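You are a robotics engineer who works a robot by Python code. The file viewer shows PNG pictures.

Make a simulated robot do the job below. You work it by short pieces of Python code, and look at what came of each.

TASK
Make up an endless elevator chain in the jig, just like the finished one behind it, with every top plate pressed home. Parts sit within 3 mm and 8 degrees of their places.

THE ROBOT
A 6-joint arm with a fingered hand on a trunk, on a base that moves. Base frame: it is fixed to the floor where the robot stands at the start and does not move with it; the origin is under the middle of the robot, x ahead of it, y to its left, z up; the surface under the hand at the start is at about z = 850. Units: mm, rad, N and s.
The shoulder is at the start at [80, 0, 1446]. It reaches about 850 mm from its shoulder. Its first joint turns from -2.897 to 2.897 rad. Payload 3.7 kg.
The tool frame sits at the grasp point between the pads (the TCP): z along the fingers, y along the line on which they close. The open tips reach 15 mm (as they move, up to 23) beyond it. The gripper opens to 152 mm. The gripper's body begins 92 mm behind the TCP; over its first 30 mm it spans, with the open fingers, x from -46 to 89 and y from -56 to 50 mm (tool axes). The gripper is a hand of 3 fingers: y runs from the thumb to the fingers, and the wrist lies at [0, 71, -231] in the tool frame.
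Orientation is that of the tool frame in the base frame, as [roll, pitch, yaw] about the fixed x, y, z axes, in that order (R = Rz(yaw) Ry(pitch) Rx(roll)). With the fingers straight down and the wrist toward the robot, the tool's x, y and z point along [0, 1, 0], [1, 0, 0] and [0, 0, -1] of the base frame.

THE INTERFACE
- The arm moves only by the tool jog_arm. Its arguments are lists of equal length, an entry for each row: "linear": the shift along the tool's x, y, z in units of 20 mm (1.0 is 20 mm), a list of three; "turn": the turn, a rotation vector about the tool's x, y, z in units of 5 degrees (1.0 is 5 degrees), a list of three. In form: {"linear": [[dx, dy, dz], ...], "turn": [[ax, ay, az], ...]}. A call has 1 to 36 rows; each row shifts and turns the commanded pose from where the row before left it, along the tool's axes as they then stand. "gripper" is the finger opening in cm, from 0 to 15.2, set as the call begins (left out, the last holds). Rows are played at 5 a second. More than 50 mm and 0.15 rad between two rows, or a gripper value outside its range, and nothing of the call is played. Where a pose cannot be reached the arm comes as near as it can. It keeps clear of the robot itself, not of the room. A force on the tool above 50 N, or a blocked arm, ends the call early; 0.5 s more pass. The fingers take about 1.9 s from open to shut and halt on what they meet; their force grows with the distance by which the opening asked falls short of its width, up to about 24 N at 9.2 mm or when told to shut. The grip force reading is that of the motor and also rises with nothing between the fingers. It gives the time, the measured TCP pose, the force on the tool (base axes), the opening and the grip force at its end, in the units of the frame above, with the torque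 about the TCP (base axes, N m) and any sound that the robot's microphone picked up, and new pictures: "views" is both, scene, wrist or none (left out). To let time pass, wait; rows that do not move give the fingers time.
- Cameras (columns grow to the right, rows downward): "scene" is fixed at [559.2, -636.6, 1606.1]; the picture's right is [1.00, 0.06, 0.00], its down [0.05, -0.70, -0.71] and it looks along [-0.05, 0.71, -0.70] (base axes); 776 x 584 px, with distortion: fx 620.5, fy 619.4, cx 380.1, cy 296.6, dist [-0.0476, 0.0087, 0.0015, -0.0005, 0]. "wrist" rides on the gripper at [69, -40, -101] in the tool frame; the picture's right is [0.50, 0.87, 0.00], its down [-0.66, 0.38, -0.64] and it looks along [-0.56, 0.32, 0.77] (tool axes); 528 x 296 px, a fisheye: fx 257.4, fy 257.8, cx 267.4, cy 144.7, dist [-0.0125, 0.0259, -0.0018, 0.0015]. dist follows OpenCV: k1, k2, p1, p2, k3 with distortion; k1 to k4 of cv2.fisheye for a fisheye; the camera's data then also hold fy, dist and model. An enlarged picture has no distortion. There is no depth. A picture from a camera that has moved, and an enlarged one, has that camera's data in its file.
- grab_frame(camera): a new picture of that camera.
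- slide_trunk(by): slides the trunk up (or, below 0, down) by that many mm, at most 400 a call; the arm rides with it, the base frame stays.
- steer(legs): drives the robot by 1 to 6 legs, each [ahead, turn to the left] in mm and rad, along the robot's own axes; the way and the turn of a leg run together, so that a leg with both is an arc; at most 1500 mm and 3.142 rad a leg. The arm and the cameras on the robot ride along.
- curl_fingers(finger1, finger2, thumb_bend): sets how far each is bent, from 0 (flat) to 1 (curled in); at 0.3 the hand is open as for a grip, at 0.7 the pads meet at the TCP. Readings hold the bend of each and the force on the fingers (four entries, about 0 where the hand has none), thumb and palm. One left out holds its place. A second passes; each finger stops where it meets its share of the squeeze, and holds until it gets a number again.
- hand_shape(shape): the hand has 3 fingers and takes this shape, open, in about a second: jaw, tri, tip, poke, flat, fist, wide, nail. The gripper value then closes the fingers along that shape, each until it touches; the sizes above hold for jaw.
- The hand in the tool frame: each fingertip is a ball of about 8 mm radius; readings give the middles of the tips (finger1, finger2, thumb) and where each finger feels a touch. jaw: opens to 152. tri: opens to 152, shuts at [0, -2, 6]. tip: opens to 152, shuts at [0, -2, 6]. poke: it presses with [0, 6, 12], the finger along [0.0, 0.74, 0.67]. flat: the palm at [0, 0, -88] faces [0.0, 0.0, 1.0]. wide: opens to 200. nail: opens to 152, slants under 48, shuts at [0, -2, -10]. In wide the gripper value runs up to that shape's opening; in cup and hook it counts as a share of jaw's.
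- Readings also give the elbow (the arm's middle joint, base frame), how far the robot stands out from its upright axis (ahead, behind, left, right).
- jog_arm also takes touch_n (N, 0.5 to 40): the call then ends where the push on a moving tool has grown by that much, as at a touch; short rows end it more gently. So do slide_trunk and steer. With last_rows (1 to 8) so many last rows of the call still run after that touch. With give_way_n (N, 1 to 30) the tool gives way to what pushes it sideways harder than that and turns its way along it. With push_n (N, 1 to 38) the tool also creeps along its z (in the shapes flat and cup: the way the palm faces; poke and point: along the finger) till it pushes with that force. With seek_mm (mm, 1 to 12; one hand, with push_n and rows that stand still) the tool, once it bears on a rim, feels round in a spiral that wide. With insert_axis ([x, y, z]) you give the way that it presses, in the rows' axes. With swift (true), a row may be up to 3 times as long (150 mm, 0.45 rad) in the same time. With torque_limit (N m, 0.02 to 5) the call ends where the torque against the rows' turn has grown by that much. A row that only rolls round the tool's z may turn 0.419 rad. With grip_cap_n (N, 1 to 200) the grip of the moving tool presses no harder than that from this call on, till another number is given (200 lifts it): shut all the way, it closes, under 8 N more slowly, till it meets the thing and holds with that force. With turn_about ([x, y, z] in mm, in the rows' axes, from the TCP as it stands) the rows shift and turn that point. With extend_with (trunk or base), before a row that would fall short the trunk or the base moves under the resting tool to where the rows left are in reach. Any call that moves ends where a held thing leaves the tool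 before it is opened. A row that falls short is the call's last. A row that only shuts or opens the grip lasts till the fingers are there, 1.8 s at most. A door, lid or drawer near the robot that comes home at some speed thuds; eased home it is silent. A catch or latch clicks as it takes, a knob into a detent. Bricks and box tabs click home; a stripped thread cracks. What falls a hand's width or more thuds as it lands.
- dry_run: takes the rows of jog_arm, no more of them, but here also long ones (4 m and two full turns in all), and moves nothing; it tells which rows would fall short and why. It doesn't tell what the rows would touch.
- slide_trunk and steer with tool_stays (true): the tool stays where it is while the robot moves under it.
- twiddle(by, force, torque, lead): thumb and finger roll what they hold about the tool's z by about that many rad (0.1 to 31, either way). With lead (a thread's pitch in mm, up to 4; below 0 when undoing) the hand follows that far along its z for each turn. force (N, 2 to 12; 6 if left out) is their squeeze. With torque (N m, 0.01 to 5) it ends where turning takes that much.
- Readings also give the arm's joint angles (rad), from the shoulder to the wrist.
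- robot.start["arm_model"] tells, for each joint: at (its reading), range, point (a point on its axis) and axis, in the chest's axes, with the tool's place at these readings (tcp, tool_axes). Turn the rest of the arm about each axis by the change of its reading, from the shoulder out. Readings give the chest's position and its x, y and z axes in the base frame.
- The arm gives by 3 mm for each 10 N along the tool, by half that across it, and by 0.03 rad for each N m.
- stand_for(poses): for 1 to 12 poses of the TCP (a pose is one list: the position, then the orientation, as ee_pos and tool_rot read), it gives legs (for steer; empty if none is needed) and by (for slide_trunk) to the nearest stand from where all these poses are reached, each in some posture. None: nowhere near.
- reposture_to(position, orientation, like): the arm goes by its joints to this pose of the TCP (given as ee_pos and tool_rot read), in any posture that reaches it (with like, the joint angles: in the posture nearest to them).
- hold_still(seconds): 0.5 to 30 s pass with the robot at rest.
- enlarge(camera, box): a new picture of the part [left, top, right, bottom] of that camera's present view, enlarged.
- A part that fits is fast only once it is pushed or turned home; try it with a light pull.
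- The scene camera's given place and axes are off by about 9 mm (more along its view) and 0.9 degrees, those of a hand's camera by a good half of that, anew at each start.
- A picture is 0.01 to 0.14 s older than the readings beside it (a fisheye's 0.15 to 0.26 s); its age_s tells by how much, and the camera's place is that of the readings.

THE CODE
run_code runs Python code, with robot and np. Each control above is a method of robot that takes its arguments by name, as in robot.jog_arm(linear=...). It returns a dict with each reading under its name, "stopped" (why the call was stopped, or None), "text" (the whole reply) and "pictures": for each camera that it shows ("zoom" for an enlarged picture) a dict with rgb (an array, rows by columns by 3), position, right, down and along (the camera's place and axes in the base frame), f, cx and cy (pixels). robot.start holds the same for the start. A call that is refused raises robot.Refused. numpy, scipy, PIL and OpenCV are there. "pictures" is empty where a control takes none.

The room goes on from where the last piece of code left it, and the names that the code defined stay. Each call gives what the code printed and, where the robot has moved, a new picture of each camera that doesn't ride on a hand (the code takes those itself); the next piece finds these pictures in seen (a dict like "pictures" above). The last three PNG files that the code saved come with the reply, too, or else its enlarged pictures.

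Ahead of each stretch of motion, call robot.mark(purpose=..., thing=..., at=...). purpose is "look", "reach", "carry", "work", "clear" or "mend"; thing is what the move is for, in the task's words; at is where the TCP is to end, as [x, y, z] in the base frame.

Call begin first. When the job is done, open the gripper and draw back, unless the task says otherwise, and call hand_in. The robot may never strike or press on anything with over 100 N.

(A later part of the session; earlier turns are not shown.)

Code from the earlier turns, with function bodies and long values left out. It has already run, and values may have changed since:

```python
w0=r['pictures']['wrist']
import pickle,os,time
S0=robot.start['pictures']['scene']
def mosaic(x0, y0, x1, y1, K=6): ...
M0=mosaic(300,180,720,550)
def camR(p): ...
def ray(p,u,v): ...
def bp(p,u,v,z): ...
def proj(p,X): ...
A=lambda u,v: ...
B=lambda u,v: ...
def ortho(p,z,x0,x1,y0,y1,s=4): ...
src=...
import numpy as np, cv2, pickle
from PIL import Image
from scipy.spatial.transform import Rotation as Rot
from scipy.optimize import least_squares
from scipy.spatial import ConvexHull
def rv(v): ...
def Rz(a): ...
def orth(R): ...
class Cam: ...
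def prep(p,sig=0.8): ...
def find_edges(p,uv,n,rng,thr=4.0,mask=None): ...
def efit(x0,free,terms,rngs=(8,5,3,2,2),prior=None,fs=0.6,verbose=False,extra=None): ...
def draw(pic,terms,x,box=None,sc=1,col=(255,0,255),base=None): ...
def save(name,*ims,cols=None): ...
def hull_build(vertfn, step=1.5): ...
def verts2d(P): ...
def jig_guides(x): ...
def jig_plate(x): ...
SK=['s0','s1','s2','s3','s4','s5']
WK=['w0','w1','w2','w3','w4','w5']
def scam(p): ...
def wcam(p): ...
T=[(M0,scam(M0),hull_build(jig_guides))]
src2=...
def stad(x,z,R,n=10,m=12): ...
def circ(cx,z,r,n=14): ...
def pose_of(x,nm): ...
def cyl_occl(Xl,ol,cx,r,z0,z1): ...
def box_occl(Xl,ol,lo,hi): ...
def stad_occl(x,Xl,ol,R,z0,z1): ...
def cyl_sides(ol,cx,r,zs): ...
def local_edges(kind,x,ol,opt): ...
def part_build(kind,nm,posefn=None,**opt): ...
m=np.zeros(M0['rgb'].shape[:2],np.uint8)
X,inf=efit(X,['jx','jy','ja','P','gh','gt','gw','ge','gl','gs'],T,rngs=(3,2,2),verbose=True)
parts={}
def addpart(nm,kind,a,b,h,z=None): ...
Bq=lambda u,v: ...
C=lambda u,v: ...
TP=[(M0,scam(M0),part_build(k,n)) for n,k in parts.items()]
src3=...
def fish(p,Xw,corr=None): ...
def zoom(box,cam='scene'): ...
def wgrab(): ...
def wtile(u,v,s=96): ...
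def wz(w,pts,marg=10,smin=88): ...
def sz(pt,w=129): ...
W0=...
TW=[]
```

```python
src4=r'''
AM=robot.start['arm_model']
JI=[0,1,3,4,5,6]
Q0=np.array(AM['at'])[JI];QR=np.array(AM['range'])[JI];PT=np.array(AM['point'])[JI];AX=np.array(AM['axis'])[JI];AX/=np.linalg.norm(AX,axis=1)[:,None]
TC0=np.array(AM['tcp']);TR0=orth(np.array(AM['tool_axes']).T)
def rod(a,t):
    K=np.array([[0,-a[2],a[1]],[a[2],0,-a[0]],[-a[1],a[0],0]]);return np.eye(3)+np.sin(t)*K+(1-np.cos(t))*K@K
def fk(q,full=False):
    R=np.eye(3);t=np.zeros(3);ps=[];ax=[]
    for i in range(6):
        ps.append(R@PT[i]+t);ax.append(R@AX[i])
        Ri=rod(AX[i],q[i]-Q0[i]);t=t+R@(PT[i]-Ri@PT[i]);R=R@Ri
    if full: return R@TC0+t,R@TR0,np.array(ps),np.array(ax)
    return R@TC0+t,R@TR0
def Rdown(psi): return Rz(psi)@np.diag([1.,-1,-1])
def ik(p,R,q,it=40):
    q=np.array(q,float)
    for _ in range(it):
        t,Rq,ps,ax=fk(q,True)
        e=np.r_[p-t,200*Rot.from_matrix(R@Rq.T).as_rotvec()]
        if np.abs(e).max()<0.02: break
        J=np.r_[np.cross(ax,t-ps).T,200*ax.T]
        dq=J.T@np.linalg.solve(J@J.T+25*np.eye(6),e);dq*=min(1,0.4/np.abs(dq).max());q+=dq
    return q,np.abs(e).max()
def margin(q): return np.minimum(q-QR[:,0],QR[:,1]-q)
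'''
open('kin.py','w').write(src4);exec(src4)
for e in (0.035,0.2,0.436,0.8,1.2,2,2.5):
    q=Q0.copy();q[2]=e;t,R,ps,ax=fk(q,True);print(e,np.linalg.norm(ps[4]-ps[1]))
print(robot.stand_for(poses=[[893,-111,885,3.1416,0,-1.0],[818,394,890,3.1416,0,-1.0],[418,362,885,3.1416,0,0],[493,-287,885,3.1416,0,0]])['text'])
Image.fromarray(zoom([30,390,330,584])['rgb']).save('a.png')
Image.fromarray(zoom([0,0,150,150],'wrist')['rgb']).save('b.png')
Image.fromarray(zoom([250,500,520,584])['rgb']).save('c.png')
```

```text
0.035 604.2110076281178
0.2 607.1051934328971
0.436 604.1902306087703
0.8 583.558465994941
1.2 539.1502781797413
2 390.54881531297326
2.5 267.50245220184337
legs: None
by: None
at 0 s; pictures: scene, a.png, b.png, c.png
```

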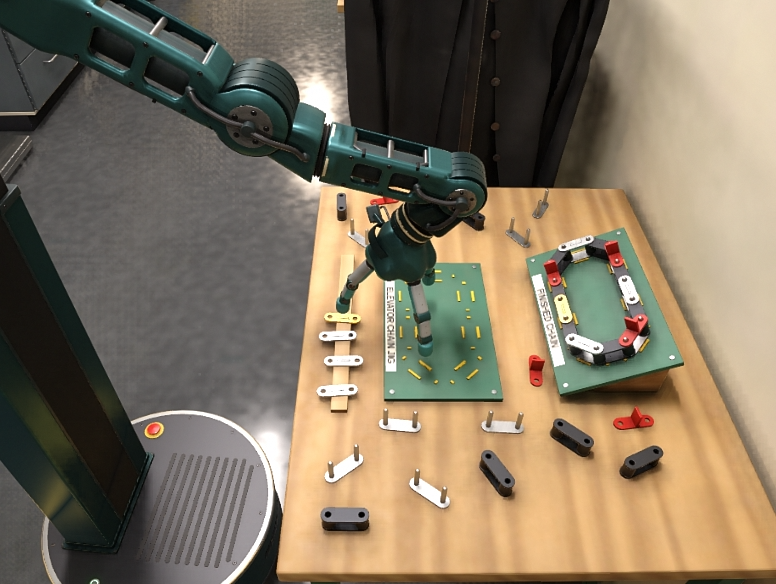

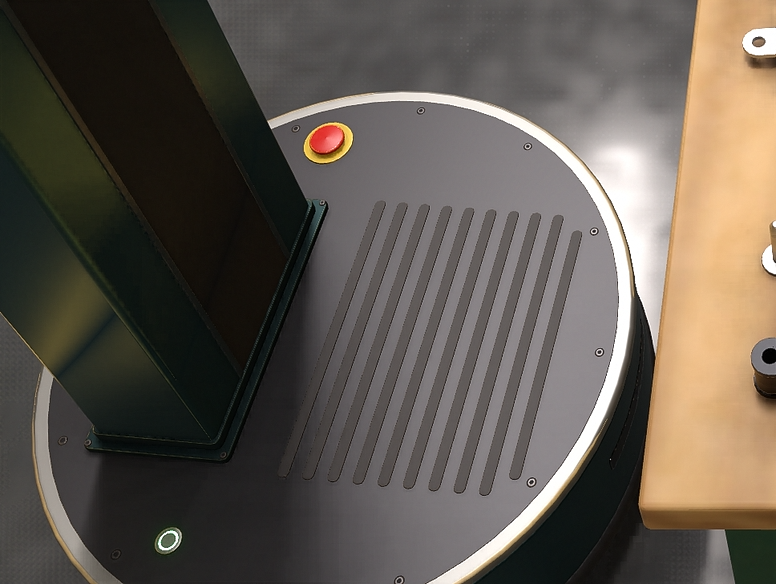

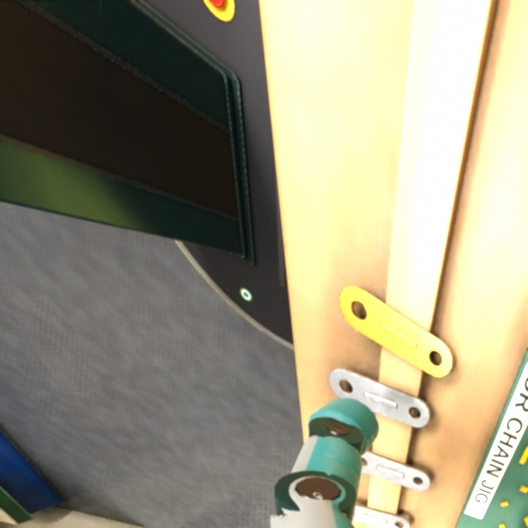

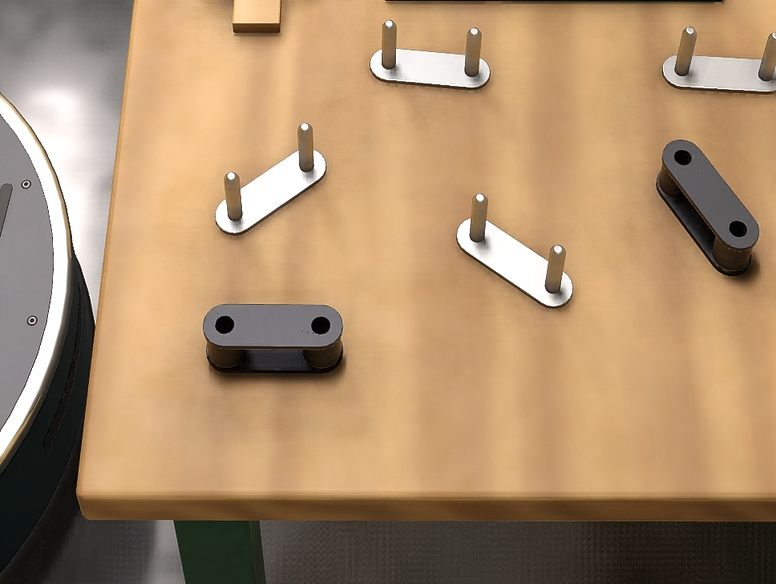

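```python
def feas(p,chest,head=0.,ps=np.arange(-90,271,15)):
    # analytic: elbow-up, returns list of psi that work
    out=[]
    for s in ps:
        R=Rz(-head)@Rdown(np.radians(s));pl=Rz(-head)@(np.array(p)-chest)
        ok=False
        wl=pl+R@(TR0.T@(PT[4]-TC0))
        if np.linalg.norm(wl-PT[1])<600:
            a=np.arctan2(wl[1],wl[0])
            d=np.radians(s-90)-head-a
            q,e=ik(pl,R,[-a,0.6,1.0,0.6*np.sin(d)*SG,-1.4,d*SG7],it=25)
            ok=e<0.5 and margin(q).min()>0.06 and q[2]>0.3
        out.append(ok)
    return ''.join('#' if o else '.' for o in out)
q,e=ik(np.array([480,0,-450.]),Rdown(np.radians(60)),Q0);print(q,e)
q,e=ik(np.array([480,0,-450.]),Rdown(np.radians(0)),q);print(q,e)
q,e=ik(np.array([480,0,-450.]),Rdown(np.radians(-60)),q);print(q,e)
SG=np.sign(q[3])*-1;SG7=np.sign(q[5])*-1
pts={'jigNL':(560,-50),'jigFR':(650,170),'jigNR':(660,-40),'strip':(445,0),'p3':(470,-209),'b1':(480,-287),'b2':(675,-210),'b3':(783,-149),'b4':(872,-182),'r2':(881,-111),'p6':(752,299),'p7':(800,380),'b5':(406,362),'r3':(490,395)}
for bx,cz in [(0,1200),(100,1300),(180,1350),(180,1280),(220,1350),(220,1300)]:
    print('base',bx,cz,'   psi -90..270 step 15')
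    for n,p in pts.items(): print('%6s'%n,feas([*p,880],np.array([bx,20,cz])),feas([*p,950],np.array([bx,20,cz])))
```

```text
[ 0.08  0.54  1.38  0.49 -2.51  0.76] 3.499700665088312e-05
[ 0.17  0.37  1.66  0.78 -2.03  1.76] 6.30873930163034e-05
[ 0.1   0.19  1.93  0.39 -1.53  2.62] 0.002569626561921723
base 0 1200    psi -90..270 step 15
 jigNL .###................###.. .#....................#..
 jigFR ..#####.............##### ..######...........######
 jigNR .#####............#####.. .#####............#####..
 strip ......................... .........................
    p3 ##.................##.... .........................
    b1 ###..............####.... #..................##....
    b2 ##..................##... ###................###...
    b3 ......................... .........................
    b4 ......................... .........................
    r2 ......................... .........................
    p6 ......................... .........................
    p7 ......................... .........................
    b5 .....##.................# .........................
    r3 ....#####............#### ....####...............##
base 100 1300    psi -90..270 step 15
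 jigNL .####..............####.. .##..................##..
 jigFR ..######...........###### ...####..............####
 jigNR .#####............#####.. .####..............####..
 strip .###................###.. .........................
    p3 ##...............####.... ...................##....
    b1 ###.............#####.... #.................##.....
    b2 ######..........######... #####............#####...
    b3 ##...................##.. ###.................###..
    b4 ......................... .........................
    r2 ......................... .........................
    p6 ......................... ...##..................##
    p7 ......................... .........................
    b5 .....####..............## .....###.................
    r3 .....#####............### .....####..............##
base 180 1350    psi -90..270 step 15
 jigNL #####..............####.. .##.................###..
 jigFR ...#####............##### ...####..............####
 jigNR .#####............#####.. .###...............####..
 strip .####...............####. .........................
    p3 ##..............#####.... #.................##.....
    b1 ##.............#####..... #................###.....
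    b2 #####...........######... ####.............#####...
    b3 #####.............#####.. #######.........#######..
    b4 ......................... ......................#..
    r2 ......................... ##....................#..
    p6 ...####...............### ...######...........#####
    p7 ......................... .........................
    b5 ......####.............## ......###................
    r3 .....######...........### .....####..............##
base 180 1280    psi -90..270 step 15
 jigNL .##.................###.. .........................
 jigFR ...####..............#### ...##..................##
 jigNR .###...............####.. .#....................#..
 strip ......................... .........................
    p3 #.................##..... .........................
    b1 #................###..... .........................
    b2 ####.............#####... ###...............####...
    b3 #######.........#######.. #####............#####...
    b4 ......................#.. ##...................##..
    r2 ##....................#.. ###.................###..
    p6 ...######...........##### ...######...........#####
    p7 ......................... ...##...................#
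    b5 ......###................ .........................
    r3 .....####..............## .....###.................
base 220 1350    psi -90..270 step 15
 jigNL ####...............####.. .##.................##...
 jigFR ...#####............##### ...###................###
 jigNR .####.............#####.. .###................###..
 strip ...#................#.... .........................
    p3 ##..............####..... ..................##.....
    b1 ##.............#####..... .................###.....
    b2 #####...........######... ###..............#####...
    b3 #######........########.. #####............#####...
    b4 ##...................##.. ###................####..
    r2 ###..................##.. ####...............####..
    p6 ...######...........##### ...######...........#####
    p7 ...#..................... ....##.................##
    b5 ......#####.............# ......###................
    r3 .....######............## ......###...............#
base 220 1300    psi -90..270 step 15
 jigNL ###.................###.. .........................
 jigFR ...####..............#### ...##..................##
 jigNR .###...............####.. .#....................#..
 strip ......................... .........................
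    p3 #................###..... .........................
    b1 #...............####..... ..................#......
    b2 ####.............#####... ##................###....
    b3 ######...........#####... #####.............####...
    b4 ###.................###.. ####..............####...
    r2 ####...............####.. #####.............#####..
    p6 ...########........###### ...#####.............####
    p7 ...###..................# ....###................##
    b5 ......####............... ......##.................
    r3 ......####..............# ......##.................
at 0 s; pictures: none, as the robot has not moved
```

```python
src5=r'''
WL=TR0.T@(PT[4]-TC0)
def _ang(v,a1): return np.arctan2(v[2],v[0]*np.cos(a1)+v[1]*np.sin(a1))
_az=np.arctan2(PT[4][1]-PT[0][1],PT[4][0]-PT[0][0])
_u=PT[2]-PT[1];_f=PT[4]-PT[2];LU=np.linalg.norm(_u);LF=np.linalg.norm(_f);_au=_ang(_u,_az);_af=_ang(_f,_az)
def wrap(a): return (a+np.pi)%(2*np.pi)-np.pi
def aik(p,R):
    w=p+R@WL-PT[1];d=np.linalg.norm(w)
    if d>=LU+LF or d<200: return None
    az=np.arctan2(w[1],w[0]);el=np.arcsin(w[2]/d)
    au=el-np.arccos((LU*LU+d*d-LF*LF)/(2*LU*d));af=el+np.arccos((LF*LF+d*d-LU*LU)/(2*LF*d))
    q=Q0.copy();q[0]=Q0[0]-(az-_az);q[1]=Q0[1]+au-_au;q[2]=Q0[2]+(af-au)-(_af-_au)
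    R3=rod(AX[0],q[0]-Q0[0])@rod(AX[1],q[1]-Q0[1])@rod(AX[2],q[2]-Q0[2])
    M=R3.T@R@TR0.T
    a5,a6,a7=AX[3],AX[4],AX[5];v=M@a7
    th=np.arccos(np.clip(v@a5,-1,1));th0=np.arccos(a7@a5)
    q[4]=Q0[4]-(th-th0);u=rod(a6,q[4]-Q0[4])@a7
    up=u-a5*(u@a5);vp=v-a5*(v@a5);d5=np.arctan2(np.cross(up,vp)@a5,up@vp);q[3]=wrap(Q0[3]+d5)
    N=(rod(a5,d5)@rod(a6,q[4]-Q0[4])).T@M
    q[5]=wrap(Q0[5]+Rot.from_matrix(N).as_rotvec()@a7)
    return q
def qof(p,psi,chest,head=0.):
    return aik(Rz(-head)@(np.array(p,float)-chest),Rz(-head)@Rdown(psi))
def okq(q,m=0.05): return q is not None and margin(q).min()>m and q[2]>0.42 and abs(q[4])>0.2
def feas(p,chest,head=0.,ps=np.arange(-120,301,10)):
    return ''.join('#' if okq(qof(p,np.radians(s),chest,head)) else ('|' if s%90==0 else '.') for s in ps)
'''
open('kin2.py','w').write(src5);exec(src5)
print(aik(np.array([480,0,-450.]),Rdown(np.radians(0))))
for bx,cz in [(0,1400),(100,1445),(100,1400),(180,1445),(180,1400),(250,1445),(250,1380)]:
    print('base',bx,cz,'   psi -120..300 step 10')
    for n,p in pts.items(): print('%6s'%n,feas([*p,880],np.array([bx,20,cz])),feas([*p,940],np.array([bx,20,cz])))
```

```text
###########..#
 jigNR ##.|#########........|.......#########.|### ##.|#############....|...#############.|###
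 strip ##.|#########........|.......#########.|### ##.|#######.|........|........|#######.|###
    p3 ###########.|........|..###########.####### .########...|........|....#########..######
    b1 #############........#############..####### #########...|........|...#########..#######
    b2 ..####......|........|........|.####..####. ..#######...|........|.......#######..#####
    b3 ...|........|........|........|........|... ...|........|........|........|........|...
    b4 ...|........|........|........|........|... ...|........|........|........|........|...
    r2 ...|........|........|........|........|... ...|........|........|........|........|...
    p6 ...|........|........|........|........|... ...|........|........|........|........|...
    p7 ...|........|........|........|........|... ...|........|........|........|........|...
    b5 ########..############........|..########## ########..#########..|........|....########
    r3 ########.##########..|........|....######## ########.#############........|############
base 100 1400    psi -120..300 step 10
 jigNL ##.#########|........|.......#########.#### #..########.|........|........#######..####
 jigFR ####..###########....|.......###########..# ####..##########.....|........##########..#
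 jigNR ##.|############.....|....############.|### ##.|#########........|......##########.|###
 strip ##.|########|........|........########.|### ##.|######..|........|........|.######.|###
    p3 .########...|........|....#########..###### .#######....|........|......#######..######
    b1 ##########..|........|..##########..####### ########....|........|....########..#######
    b2 ..######....|........|........######..##### ..#########.|........|.....#########..#####
    b3 ...|........|........|........|........|... #..#........|........|........|.....#..#...
    b4 ...|........|........|........|........|... ...|........|........|........|........|...
    r2 ...|........|........|........|........|... ...|........|........|........|........|...
    p6 ...|........|........|........|........|... ...|........|........|........|........|...
    p7 ...|........|........|........|........|... ...|........|........|........|........|...
    b5 ########..##########.|........|....######## .#######..########...|........|......######
    r3 ########.############|........|.########### ########..#########..|........|...#########
base 180 1445    psi -120..300 step 10
 jigNL #..#########|........|......#########..#### #..########.|........|........#######..####
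 jigFR #####.############...|.......############.# #####..#########.....|........|.#########..
 jigNR ##.############......|....############.#### ##.|########|........|.......#########.|###
 strip ##.#########|........|.......#########.#### ##.|#######.|........|........|#######.|###
    p3 #########...|........|..##########.######## #######.....|........|....########..#######
    b1 #########...|........|.##########..######## #######.....|........|...########..########
    b2 .###########|........|....##########.###### .############........|..############.######
    b3 #.####......|........|........|..####.####. #..######...|........|........#######..####
    b4 ...|........|........|........|........|... ...|........|........|........|........|...
    r2 ...|........|........|........|........|... ...|........|........|........|........|...
    p6 ...|##.##...|........|........|........|##. ######.######........|........|.....######.
    p7 ...|........|........|........|........|... ...|........|........|........|........|...
    b5 #########..##########|........|....######## .########..########..|........|......######
    r3 #########.###############.....############# ########..##########.|........|....########
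base 180 1400    psi -120..300 step 10
 jigNL #..########.|........|.......########..#### #..#######..|........|........|######..####
 jigFR #####.##########.....|........|##########.# #####..#######.......|........|..########..
 jigNR ##.|#########........|......##########.|### ##.|#######.|........|........########.|###
 strip ##.########.|........|........|#######.#### ...|..###...|........|........|.####...|..#
    p3 ########....|........|....########..####### ######......|........|.....#######..######.
    b1 ########....|........|..#########..######## ######......|........|....#######..#######.
    b2 .##############......|.#############.###### ..#########.|........|.....#########..#####
    b3 #.#######...|........|........|######.##### #..########.|........|......#########..####
    b4 ...|........|........|........|........|... ...|........|........|........|........|...
    r2 ...|........|........|........|........|... ...|........|........|........|........|...
    p6 .#####.#####|........|........|......#####. ######.########......|........|...########.
    p7 ...|........|........|........|........|... ...|........|........|........|........|...
    b5 #########..#########.|........|.....####### ..#######..#######...|........|.......#####
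    r3 ########..###########|........|...######### ########..#########..|........|.....#######
base 250 1445    psi -120..300 step 10
 jigNL #.##########|........|......#########.##### #..#######..|........|........#######..####
 jigFR #####..##########....|........|##########.. #####..########......|........|..########..
 jigNR ##.##########........|......##########.#### ##.########.|........|........########.####
 strip ##.########.|........|........########.#### ##.#######..|........|........|#######.####
    p3 ########....|........|..#########.######### ######......|........|...########.########.
    b1 ########....|........|##########..######### ######......|........|..########..########.
    b2 .############........|.############..###### .#########..|........|....#########..######
    b3 #.##########|........|.....##########.##### #.#############......|..#############.#####
    b4 ...|........|........|........|........|... #.#####.....|........|........|.#####.#####
    r2 ##.##.......|........|........|.....##.##.. #..######...|........|........|.#####..####
    p6 ######..#######......|........|...########. ######..##########...|........|###########.
    p7 ...|........|........|........|........|... ...####.###.|........|........|........####
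    b5 ##########..##########........|.....####### ..########..########.|........|.......#####
    r3 #########..############.......|...######### #########..#########.|........|.....#######
base 250 1380    psi -120..300 step 10
 jigNL #..#######..|........|........#######..#### #..#####....|........|........|.#####..####
 jigFR #####..########......|........|..########.. #####..######........|........|....######..
 jigNR ##.########.|........|........########.#### #..|######..|........|........|######..|###
 strip ##.######...|........|........|.######.#### ...|........|........|........|........|...
    p3 ######......|........|...########.########. ####........|........|.....######..#####...
    b1 ######......|........|..########..########. ####........|........|....######..######...
    b2 .#########..|........|....#########..###### .#######....|........|......#######..######
    b3 #.##############.....|.##############.##### ..#########.|........|......########..#####
    b4 #.#####.....|........|........|.#####.##### #.#######...|........|........#######.#####
    r2 #..######...|........|........|.#####..#### #..########.|........|.......########..####
    p6 ######..##########...|........|###########. ######..#########....|........|.##########.
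    p7 ...####.###.|........|........|........#### .#####..######.......|........|......#####.
    b5 ..########..########.|........|.......##### ...|######..######...|........|........|###
    r3 #########..#########.|........|.....####### ..#######..#######...|........|.......#####
at 0 s; pictures: none, as the robot has not moved
```

```python
def pk(n): return [n+'x',n+'y',n+'a']
m=M0['mask'].astype(np.uint8)
cv2.fillPoly(m,[np.array([(405,255),(600,250),(600,420),(395,420),(415,380)]),np.array([(205,700),(310,700),(310,808),(205,808)])],1)
M0['mask']=m>0
for n,k in parts.items():
    X,inf=efit(X,pk(n),[(M0,scam(M0),part_build(k,n))],rngs=(5,3))
X['sz']=856.
_pose_of=pose_of
def strip_pose(n): return lambda x:(Rz(x[n+'a']),np.array([x[n+'x'],x[n+'y'],x['sz']]))
def pb(n,**o): return part_build(parts[n],n,posefn=strip_pose(n) if parts[n]=='top' else None,**o)
TP=[(M0,scam(M0),pb(n)) for n in parts]+[(M0,scam(M0),hull_build(jig_guides))]
dims=['P','t','R','pr','ph','ptr','bh','Rb','bhr','t2','R2','hr','cw','cl','ch','gh','gt','gw','ge','gl','gs']
free=sum([pk(n) for n in parts],[])+dims+['jx','jy','ja','s0','s2']
t=time.time()
X,inf=efit(X,free,TP,rngs=(3,2,2),verbose=True)
print(time.time()-t)
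print({k:round(float(X[k]),2) for k in dims+['s0','s2','jx','jy']},np.degrees(X['ja']))
print({k:round(float(inf['sd'][k]),2) for k in dims+['s0','s2']})
print([round(float(np.median(np.abs(r))),2) for r in inf['rs']])
save('a.png',*[draw(M0,[TP[i]],X,'auto',2.2) for i in (0,5,6,7,11,12,13,14,15)],cols=3)
```

```text
3 2327 0.94 0.21
2 2289 0.95 0.18
2 2288 0.96 0.18
27.81526780128479
{'P': 41.66, 't': 2.94, 'R': 9.23, 'pr': 3.59, 'ph': 37.76, 'ptr': 1.67, 'bh': 26.08, 'Rb': 9.5, 'bhr': 4.0, 't2': 3.07, 'R2': 9.46, 'hr': 3.93, 'cw': 3.18, 'cl': 18.77, 'ch': 24.39, 'gh': 2.74, 'gt': 3.77, 'gw': 10.21, 'ge': 31.03, 'gl': 23.92, 'gs': 5.92, 's0': 1.87, 's2': 6.59, 'jx': 611.25, 'jy': 59.98} 3.909574659075558
{'P': 0.01, 't': 0.03, 'R': 0.01, 'pr': 0.0, 'ph': 0.03, 'ptr': 0.01, 'bh': 0.02, 'Rb': 0.01, 'bhr': 0.01, 't2': 0.02, 'R2': 0.01, 'hr': 0.01, 'cw': 0.06, 'cl': 0.04, 'ch': 0.1, 'gh': 0.03, 'gt': 0.02, 'gw': 0.01, 'ge': 0.02, 'gl': 0.05, 'gs': 0.04, 's0': 0.16, 's2': 0.25}
[0.2, 0.2, 0.15, 0.17, 0.18, 0.18, 0.17, 0.21, 0.2, 0.12, 0.18, 0.19, 0.23, 0.21, 0.19, 0.19, 0.21, 0.24, 0.15]
at 0 s; pictures: a.png
```

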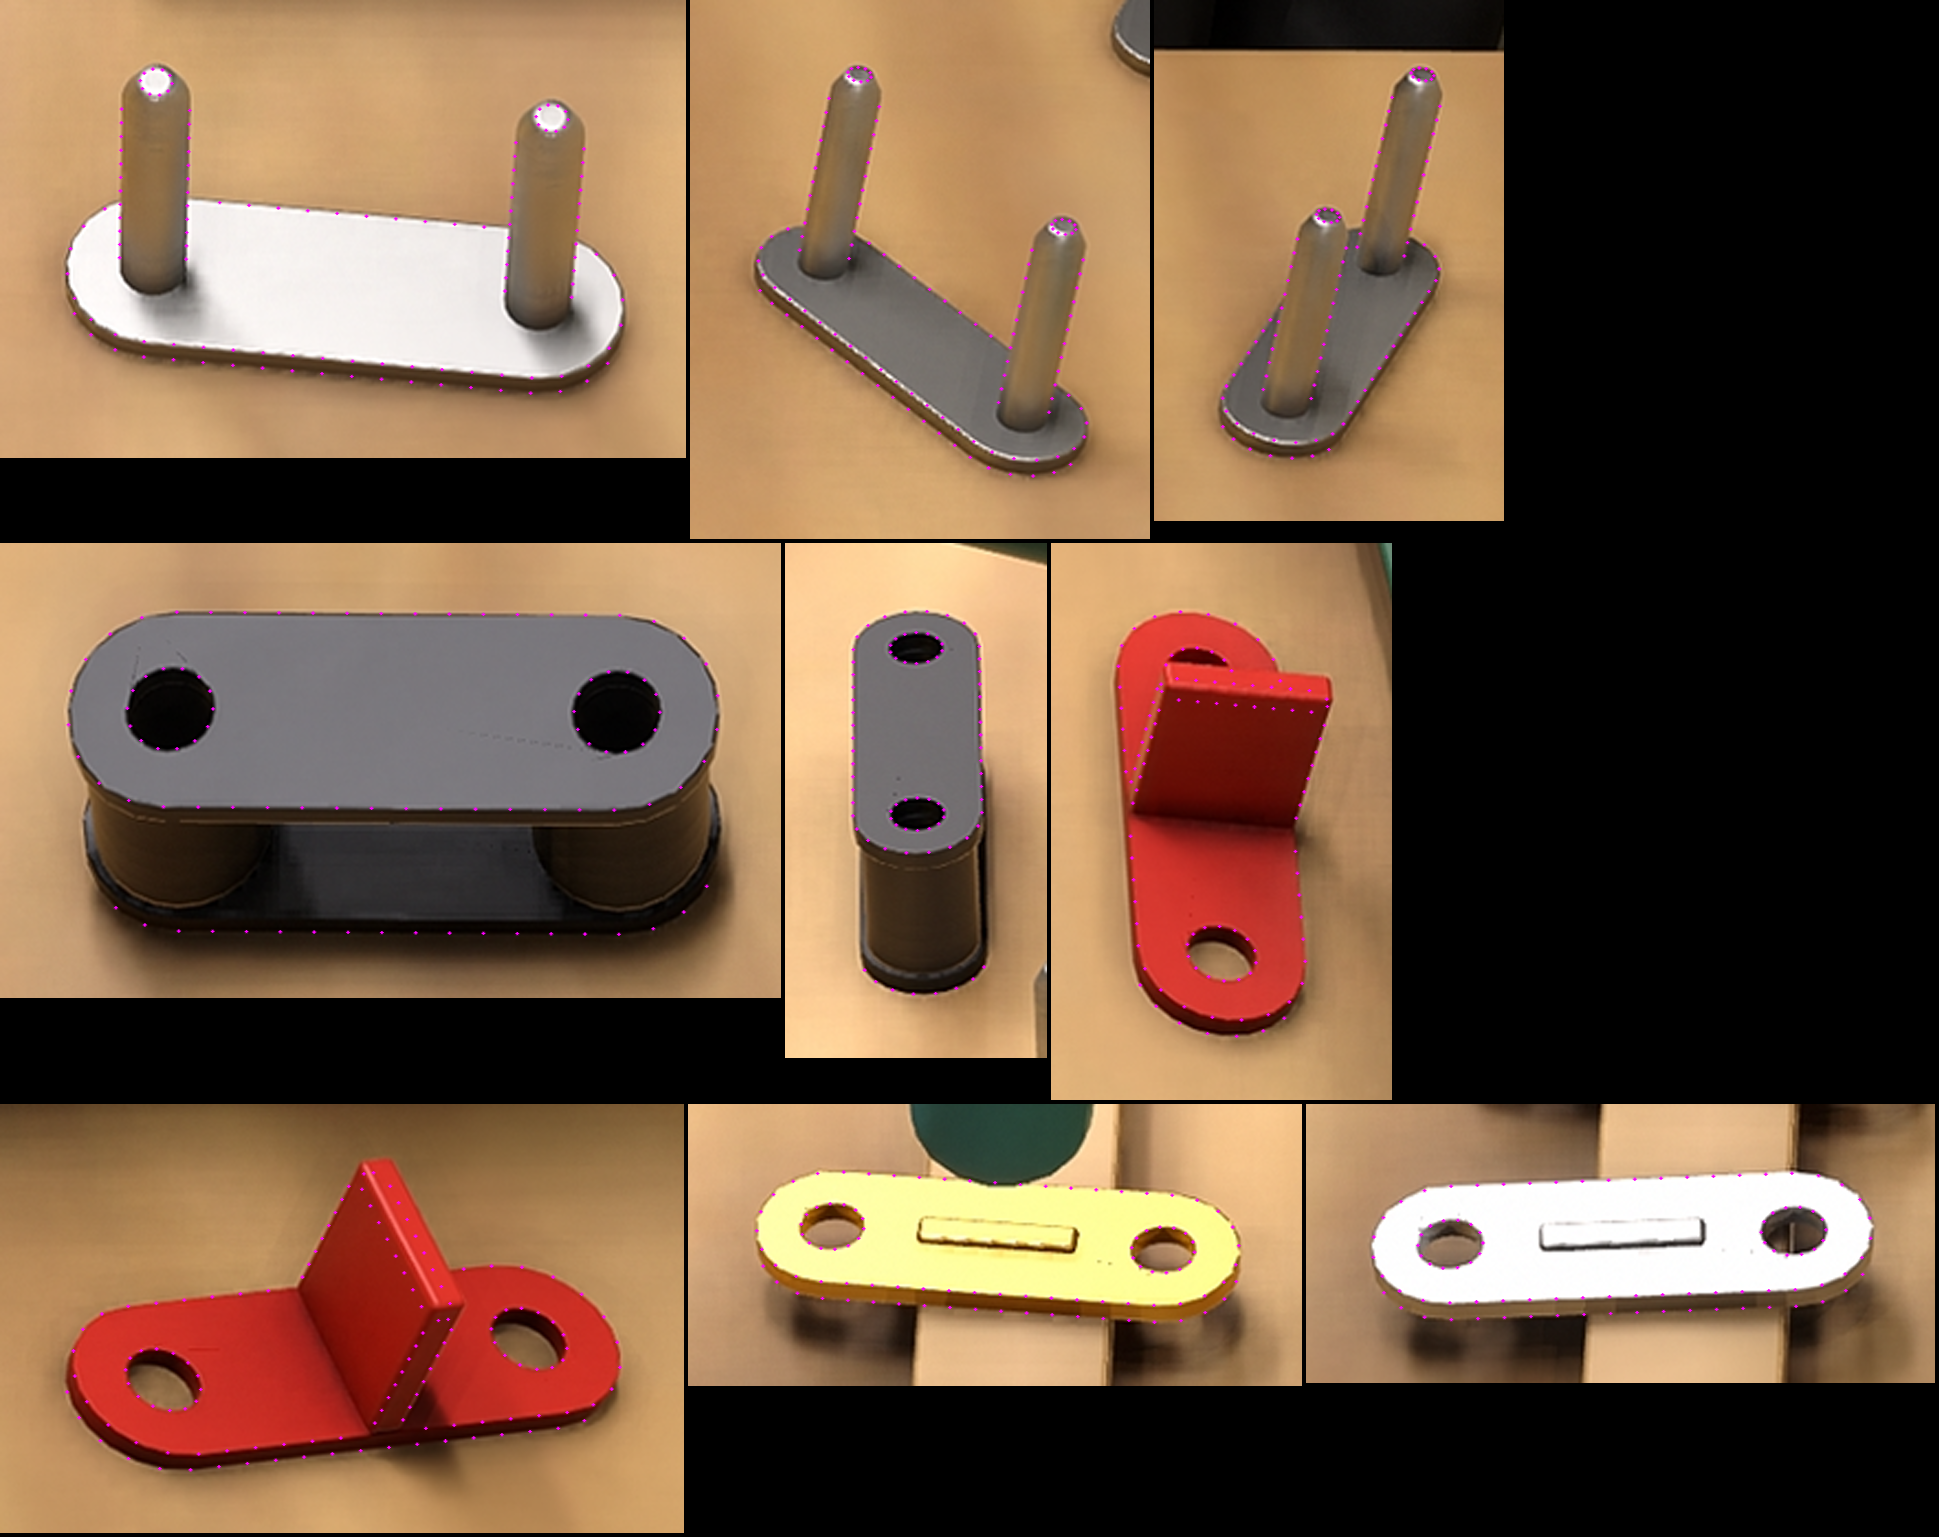

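```python
X.update(cw=4.0,ch=26.5)
for n in ('r1','r2'): X,inf=efit(X,pk(n)+['ch','cw'],[(M0,scam(M0),pb(n))],rngs=(3,2));print(X['ch'],X['cw'])
def yblobs(p):
    im=p['rgb'].astype(int);m=((im[...,0]-im[...,2]>110)&(im[...,0]>im[...,1]-15)&(im[...,2]<110)).astype(np.uint8)
    n,l,st,c=cv2.connectedComponentsWithStats(m);H,W=m.shape
    return [c[i] for i in range(1,n) if 150<st[i,4]<9000 and st[i,0]>1 and st[i,1]>1 and st[i,0]+st[i,2]<W-1 and st[i,1]+st[i,3]<H-1]
G=jig_guides(X).mean(1)
c0=np.r_[0,0,0,Cam(W0[0]).R@np.array([13,0,0])]
cor=[]
for p in W0[:5]:
    uv=Cam(p,c0).proj(G)
    for b in yblobs(p):
        d=np.linalg.norm(uv-b,axis=1)
        if d.min()<45: cor.append((p,G[d.argmin()],b))
r=least_squares(lambda c:np.concatenate([Cam(p,c).proj(g)[0]-b for p,g,b in cor]),c0,loss='soft_l1');print(len(cor),r.x,np.abs(r.fun).mean())
Y=dict(X);Y.update(zip(WK,r.x))
def teal(p,dil=9):
    h=cv2.cvtColor(p['rgb'],cv2.COLOR_RGB2HSV);m=((h[...,0]>=82)&(h[...,0]<=100)&(h[...,1]>70)).astype(np.uint8)
    m=cv2.morphologyEx(m,cv2.MORPH_OPEN,np.ones((5,5),np.uint8))
    return cv2.dilate(m,np.ones((dil,dil),np.uint8))>0
for p in W0: p['mask']=teal(p);p['k']=1.5
TW=[(p,wcam(p),hull_build(jig_guides)) for p in W0[:5]]+[(W0[i],wcam(W0[i]),pb(n)) for i,n in [(5,'t1'),(5,'y1'),(6,'t2'),(6,'t3'),(7,'p1'),(7,'p4'),(8,'p2')]]
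Y,inf=efit(Y,WK,TW[:5],rngs=(5,3,2),verbose=True);print([round(Y[k],2) for k in WK])
save('a.png',*[draw(p,TW,Y) for p in W0],cols=3)
```

```text
26.8541590537994 3.6277812386405657
26.94997298132331 3.4522867978239677
21 [-3.61  6.58 -9.39 11.49  7.56 -0.59] 1.6677042535941828
5 508 0.81 0.37
3 502 0.89 0.27
2 502 0.92 0.25
[np.float64(1.37), np.float64(3.81), np.float64(-11.83), np.float64(10.86), np.float64(6.19), np.float64(-0.85)]
at 0 s; pictures: a.png
```

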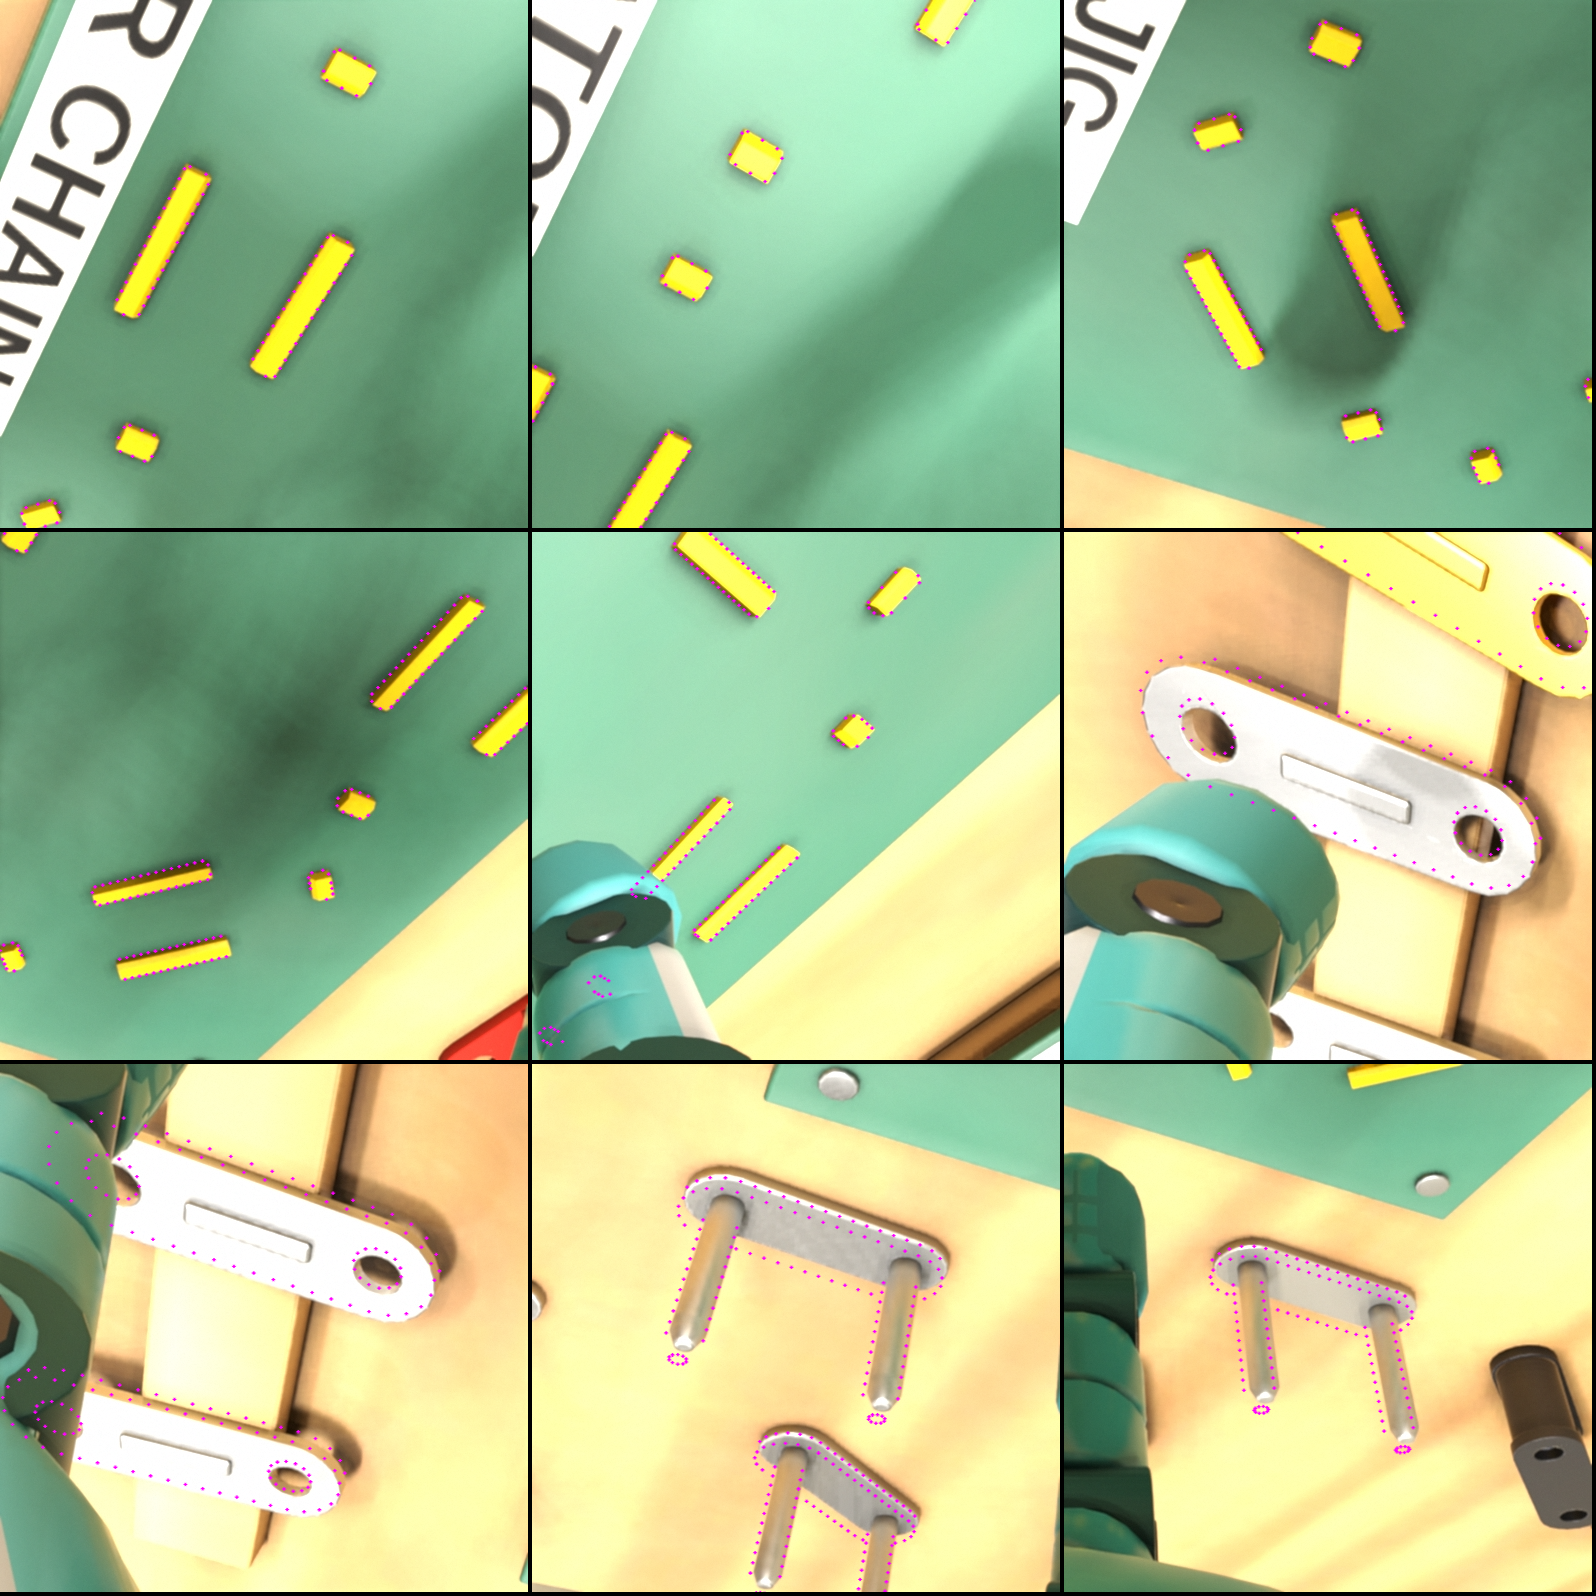

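```python
def setz(x,key,new,names):
    c=scam(M0)(x)
    for n in names:
        h={'pin':10,'blk':24,'red':4,'top':3}[parts[n]]
        P=np.array([x[n+'x'],x[n+'y'],x[key]+h]);Q=c.o+(P-c.o)*(new+h-c.o[2])/(P[2]-c.o[2])
        x[n+'x'],x[n+'y']=Q[:2]
    x[key]=new
setz(Y,'tz',848.5,[n for n in parts if parts[n]!='top']);setz(Y,'sz',857,[n for n in parts if parts[n]=='top'])
sub=['p1','p2','p4','t1','t2','t3','y1']
TS=[(M0,scam(M0),pb(n)) for n in sub]+[(M0,scam(M0),hull_build(jig_guides))]
Y,inf=efit(Y,WK+sum([pk(n) for n in sub],[])+['tz','sz'],TS+TW,rngs=(5,4,3,2),verbose=True)
print(Y['tz'],Y['sz'])
setz_others=[n for n in parts if n not in sub]
tzn=Y['tz'];Y['tz']=848.5;setz(Y,'tz',tzn,setz_others)
TP=[(M0,scam(M0),pb(n)) for n in parts]+[(M0,scam(M0),hull_build(jig_guides))]
free=sum([pk(n) for n in parts],[])+dims+['jx','jy','ja','s0','s2','tz','sz']+WK
Y,inf=efit(Y,free,TP+TW,rngs=(3,2),verbose=True)
print({k:round(float(Y[k]),2) for k in dims+['s0','s2','jx','jy','tz','sz']+WK},np.degrees(Y['ja']))
print([round(float(np.median(np.abs(r))),2) for r in inf['rs']])
# fingertips in both cameras
Rt=Rot.from_euler('xyz',robot.start['tool_rot']).as_matrix();tips=np.array(robot.start['fingertips'])@Rt.T+robot.start['ee_pos']
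def ball(im,cam,c,r,col):
    d=c-cam.o;d/=np.linalg.norm(d);a=np.cross(d,[0,0,1]);a/=np.linalg.norm(a);b=np.cross(d,a)
    for t in np.linspace(0,6.28,40):
        u,v=cam.proj(c+r*(np.cos(t)*a+np.sin(t)*b))[0];cv2.circle(im,(int(round(u)),int(round(v))),1,col,-1)
im=M0['rgb'].copy()
for c in tips: ball(im,scam(M0)(Y),c,8,(255,0,255))
ims=[]
for c in tips:
    p=wz(w0,c[None],smin=100);i2=p['rgb'].copy();ball(i2,Cam(p),c,8,(255,0,255));ims.append(i2)
save('a.png',*ims);save('b.png',im[450:1150,150:950])
```

```text
5 2332 0.85 0.29
4 2334 0.89 0.28
3 2328 0.91 0.26
2 2317 0.93 0.25
847.8241902630056 856.9337111944152
3 3454 0.93 0.21
2 3482 0.94 0.21
{'P': 41.74, 't': 2.93, 'R': 9.29, 'pr': 3.59, 'ph': 37.84, 'ptr': 1.71, 'bh': 26.15, 'Rb': 9.54, 'bhr': 4.01, 't2': 3.02, 'R2': 9.5, 'hr': 3.94, 'cw': 3.57, 'cl': 18.71, 'ch': 26.94, 'gh': 2.72, 'gt': 3.78, 'gw': 10.22, 'ge': 31.09, 'gl': 24.08, 'gs': 5.88, 's0': 0.91, 's2': 7.05, 'jx': 611.26, 'jy': 61.41, 'tz': 847.74, 'sz': 856.87, 'w0': -0.07, 'w1': 5.15, 'w2': -11.19, 'w3': 11.71, 'w4': 5.66, 'w5': -2.18} 3.904413870960431
[0.18, 0.15, 0.16, 0.18, 0.17, 0.16, 0.19, 0.18, 0.14, 0.1, 0.17, 0.13, 0.2, 0.23, 0.21, 0.17, 0.24, 0.22, 0.15, 0.28, 0.31, 0.39, 0.21, 0.23, 0.21, 0.18, 0.33, 0.27, 0.33, 0.28, 0.3]
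at 0 s; pictures: a.png, b.png
```

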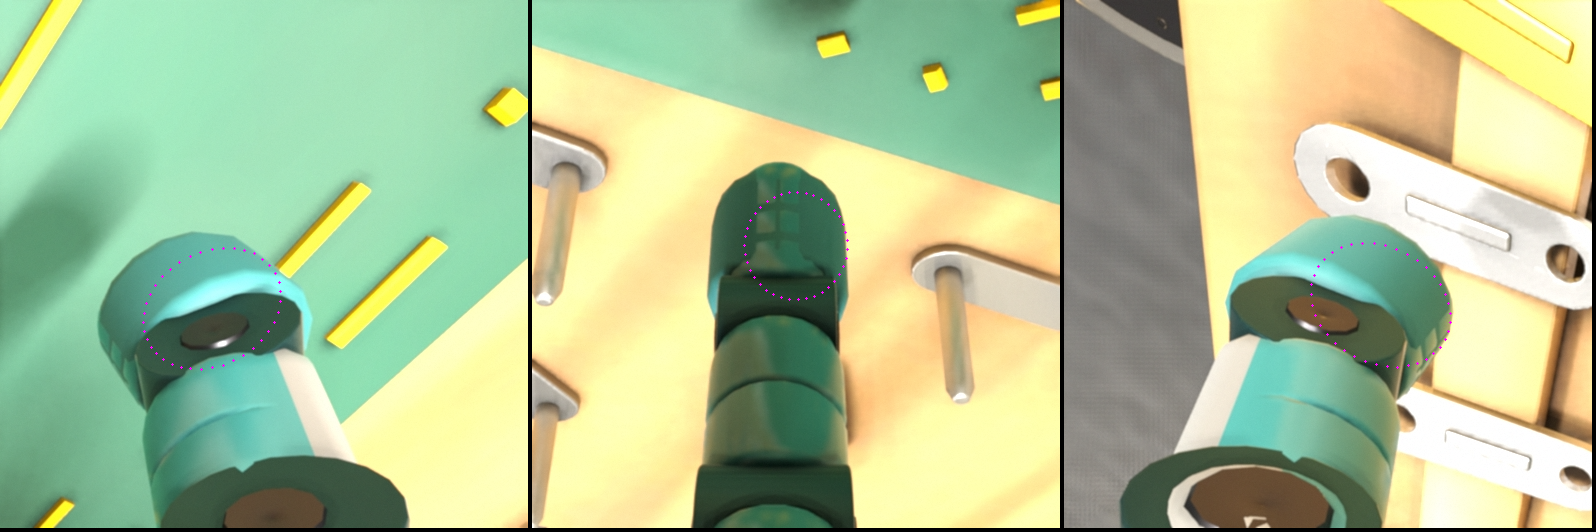

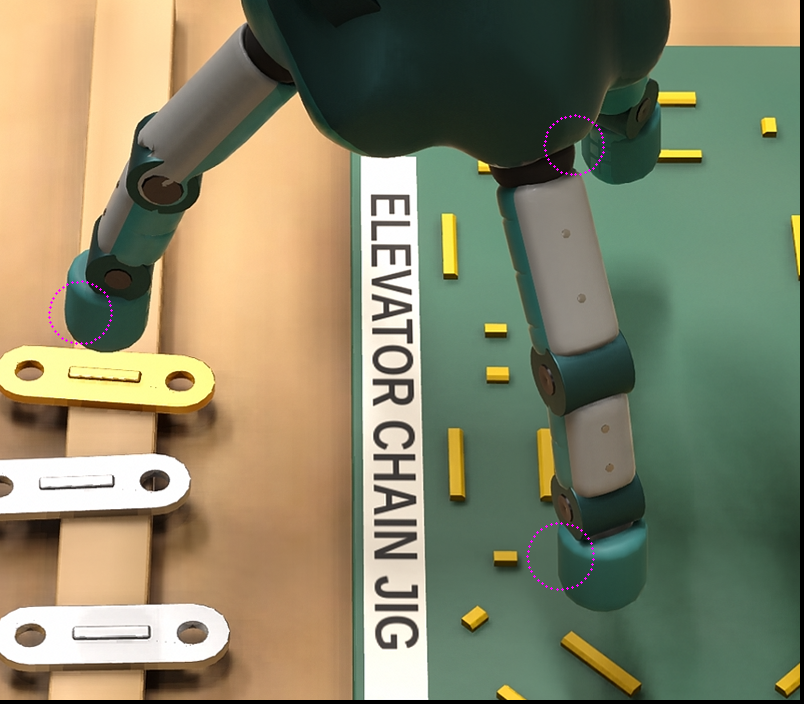

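```python
X=dict(Y)
def rows_between(poses,p,R):
    lin=[];tur=[]
    for q,Q in poses:
        lin.append((R.T@(q-p)/20).tolist());tur.append((Rot.from_matrix(R.T@Q).as_rotvec()/np.radians(5)).tolist());p,R=q,Q
    return lin,tur
p0=np.array(robot.start['ee_pos']);R0=Rt
for tgt,ps in [((350,0,880),-45),((300,0,880),-45),((260,0,880),-45),((300,0,950),-45),((300,0,1000),-45),((250,-200,900),-70)]:
    way=[(np.array([520,0,930.]),Rdown(np.radians(45))),(np.array([470,0,930.]),Rdown(np.radians(0))),(np.array([420,0,930.]),Rdown(np.radians(ps))),(np.array(tgt,float),Rdown(np.radians(ps)))]
    l,t_=rows_between(way,p0,R0)
    r=robot.dry_run(linear=l,turn=t_)
    q=qof(tgt,np.radians(ps),np.array([0,0,1445]));print(tgt,ps,q,fk(q,True)[2][2],'\n',r['text'])
```

```text
(350, 0, 880) -45 [ 0.22 -0.21  1.94  0.59 -1.35  2.11] [  42.6     8.43 -340.91] 
 would fall short: row 1, 2, 3, 4 (row 1: joint 5 at its end (1 is at the shoulder); short by 31.0 mm and 0.716 rad; another posture of the arm reaches the last pose; with extend_with the robot looks for a place from which the rows are in reach)
fingertips at the last pose, as now bent (base frame): [[374.0, -82.0, 875.0], [270.0, 21.0, 874.0], [411.0, 59.0, 874.0]]
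(300, 0, 880) -45 [ 0.29 -0.36  2.05  0.62 -1.36  2.04] [  -3.31   24.41 -331.91] 
 would fall short: row 1, 2, 3, 4 (row 1: joint 5 at its end (1 is at the shoulder); short by 31.0 mm and 0.716 rad; another posture of the arm reaches the last pose; with extend_with the robot looks for a place from which the rows are in reach)
fingertips at the last pose, as now bent (base frame): [[323.0, -82.0, 875.0], [220.0, 21.0, 875.0], [361.0, 59.0, 874.0]]
(260, 0, 880) -45 [ 0.37 -0.47  2.12  0.64 -1.37  1.95] [ -36.09   44.53 -319.77] 
 would fall short: row 1, 2, 3, 4 (row 1: joint 5 at its end (1 is at the shoulder); short by 31.0 mm and 0.716 rad; no clear posture reaches the last pose from here; it does with the base 100.0 mm ahead and 0.0 to the left; it does with the tool turned by [-0.192, 0.192, 0.0] rad about the base axes; with extend_with the robot looks for a place from which the rows are in reach)
fingertips at the last pose, as now bent (base frame): [[284.0, -82.0, 875.0], [180.0, 21.0, 875.0], [321.0, 59.0, 874.0]]
(300, 0, 950) -45 [ 0.29 -0.33  2.3   0.6  -1.59  2.2 ] [   5.7    21.76 -334.22] 
 would fall short: row 1, 2, 3, 4 (row 1: joint 5 at its end (1 is at the shoulder); short by 31.0 mm and 0.716 rad; another posture of the arm reaches the last pose; with extend_with the robot looks for a place from which the rows are in reach)
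fingertips at the last pose, as now bent (base frame): [[324.0, -82.0, 945.0], [220.0, 21.0, 945.0], [361.0, 59.0, 944.0]]
(300, 0, 1000) -45 [ 0.29 -0.27  2.46  0.61 -1.77  2.33] [  26.4    15.68 -338.49] 
 would fall short: row 1, 2, 3, 4 (row 1: joint 5 at its end (1 is at the shoulder); short by 31.0 mm and 0.716 rad; another posture of the arm reaches the last pose; with extend_with the robot looks for a place from which the rows are in reach)
fingertips at the last pose, as now bent (base frame): [[324.0, -82.0, 995.0], [220.0, 21.0, 995.0], [361.0, 59.0, 994.0]]
(250, -200, 900) -70 [ 1.14 -0.15  1.96  0.7  -1.7   1.79] [  73.34   14.07 -342.7 ] 
 would fall short: row 1, 2, 3 (row 1: joint 5 at its end (1 is at the shoulder); short by 31.0 mm and 0.716 rad; another posture of the arm reaches the last pose; with extend_with the robot looks for a place from which the rows are in reach)
fingertips at the last pose, as now bent (base frame): [[237.0, -284.0, 895.0], [187.0, -146.0, 895.0], [330.0, -172.0, 895.0]]
at 0 s; pictures: scene
```

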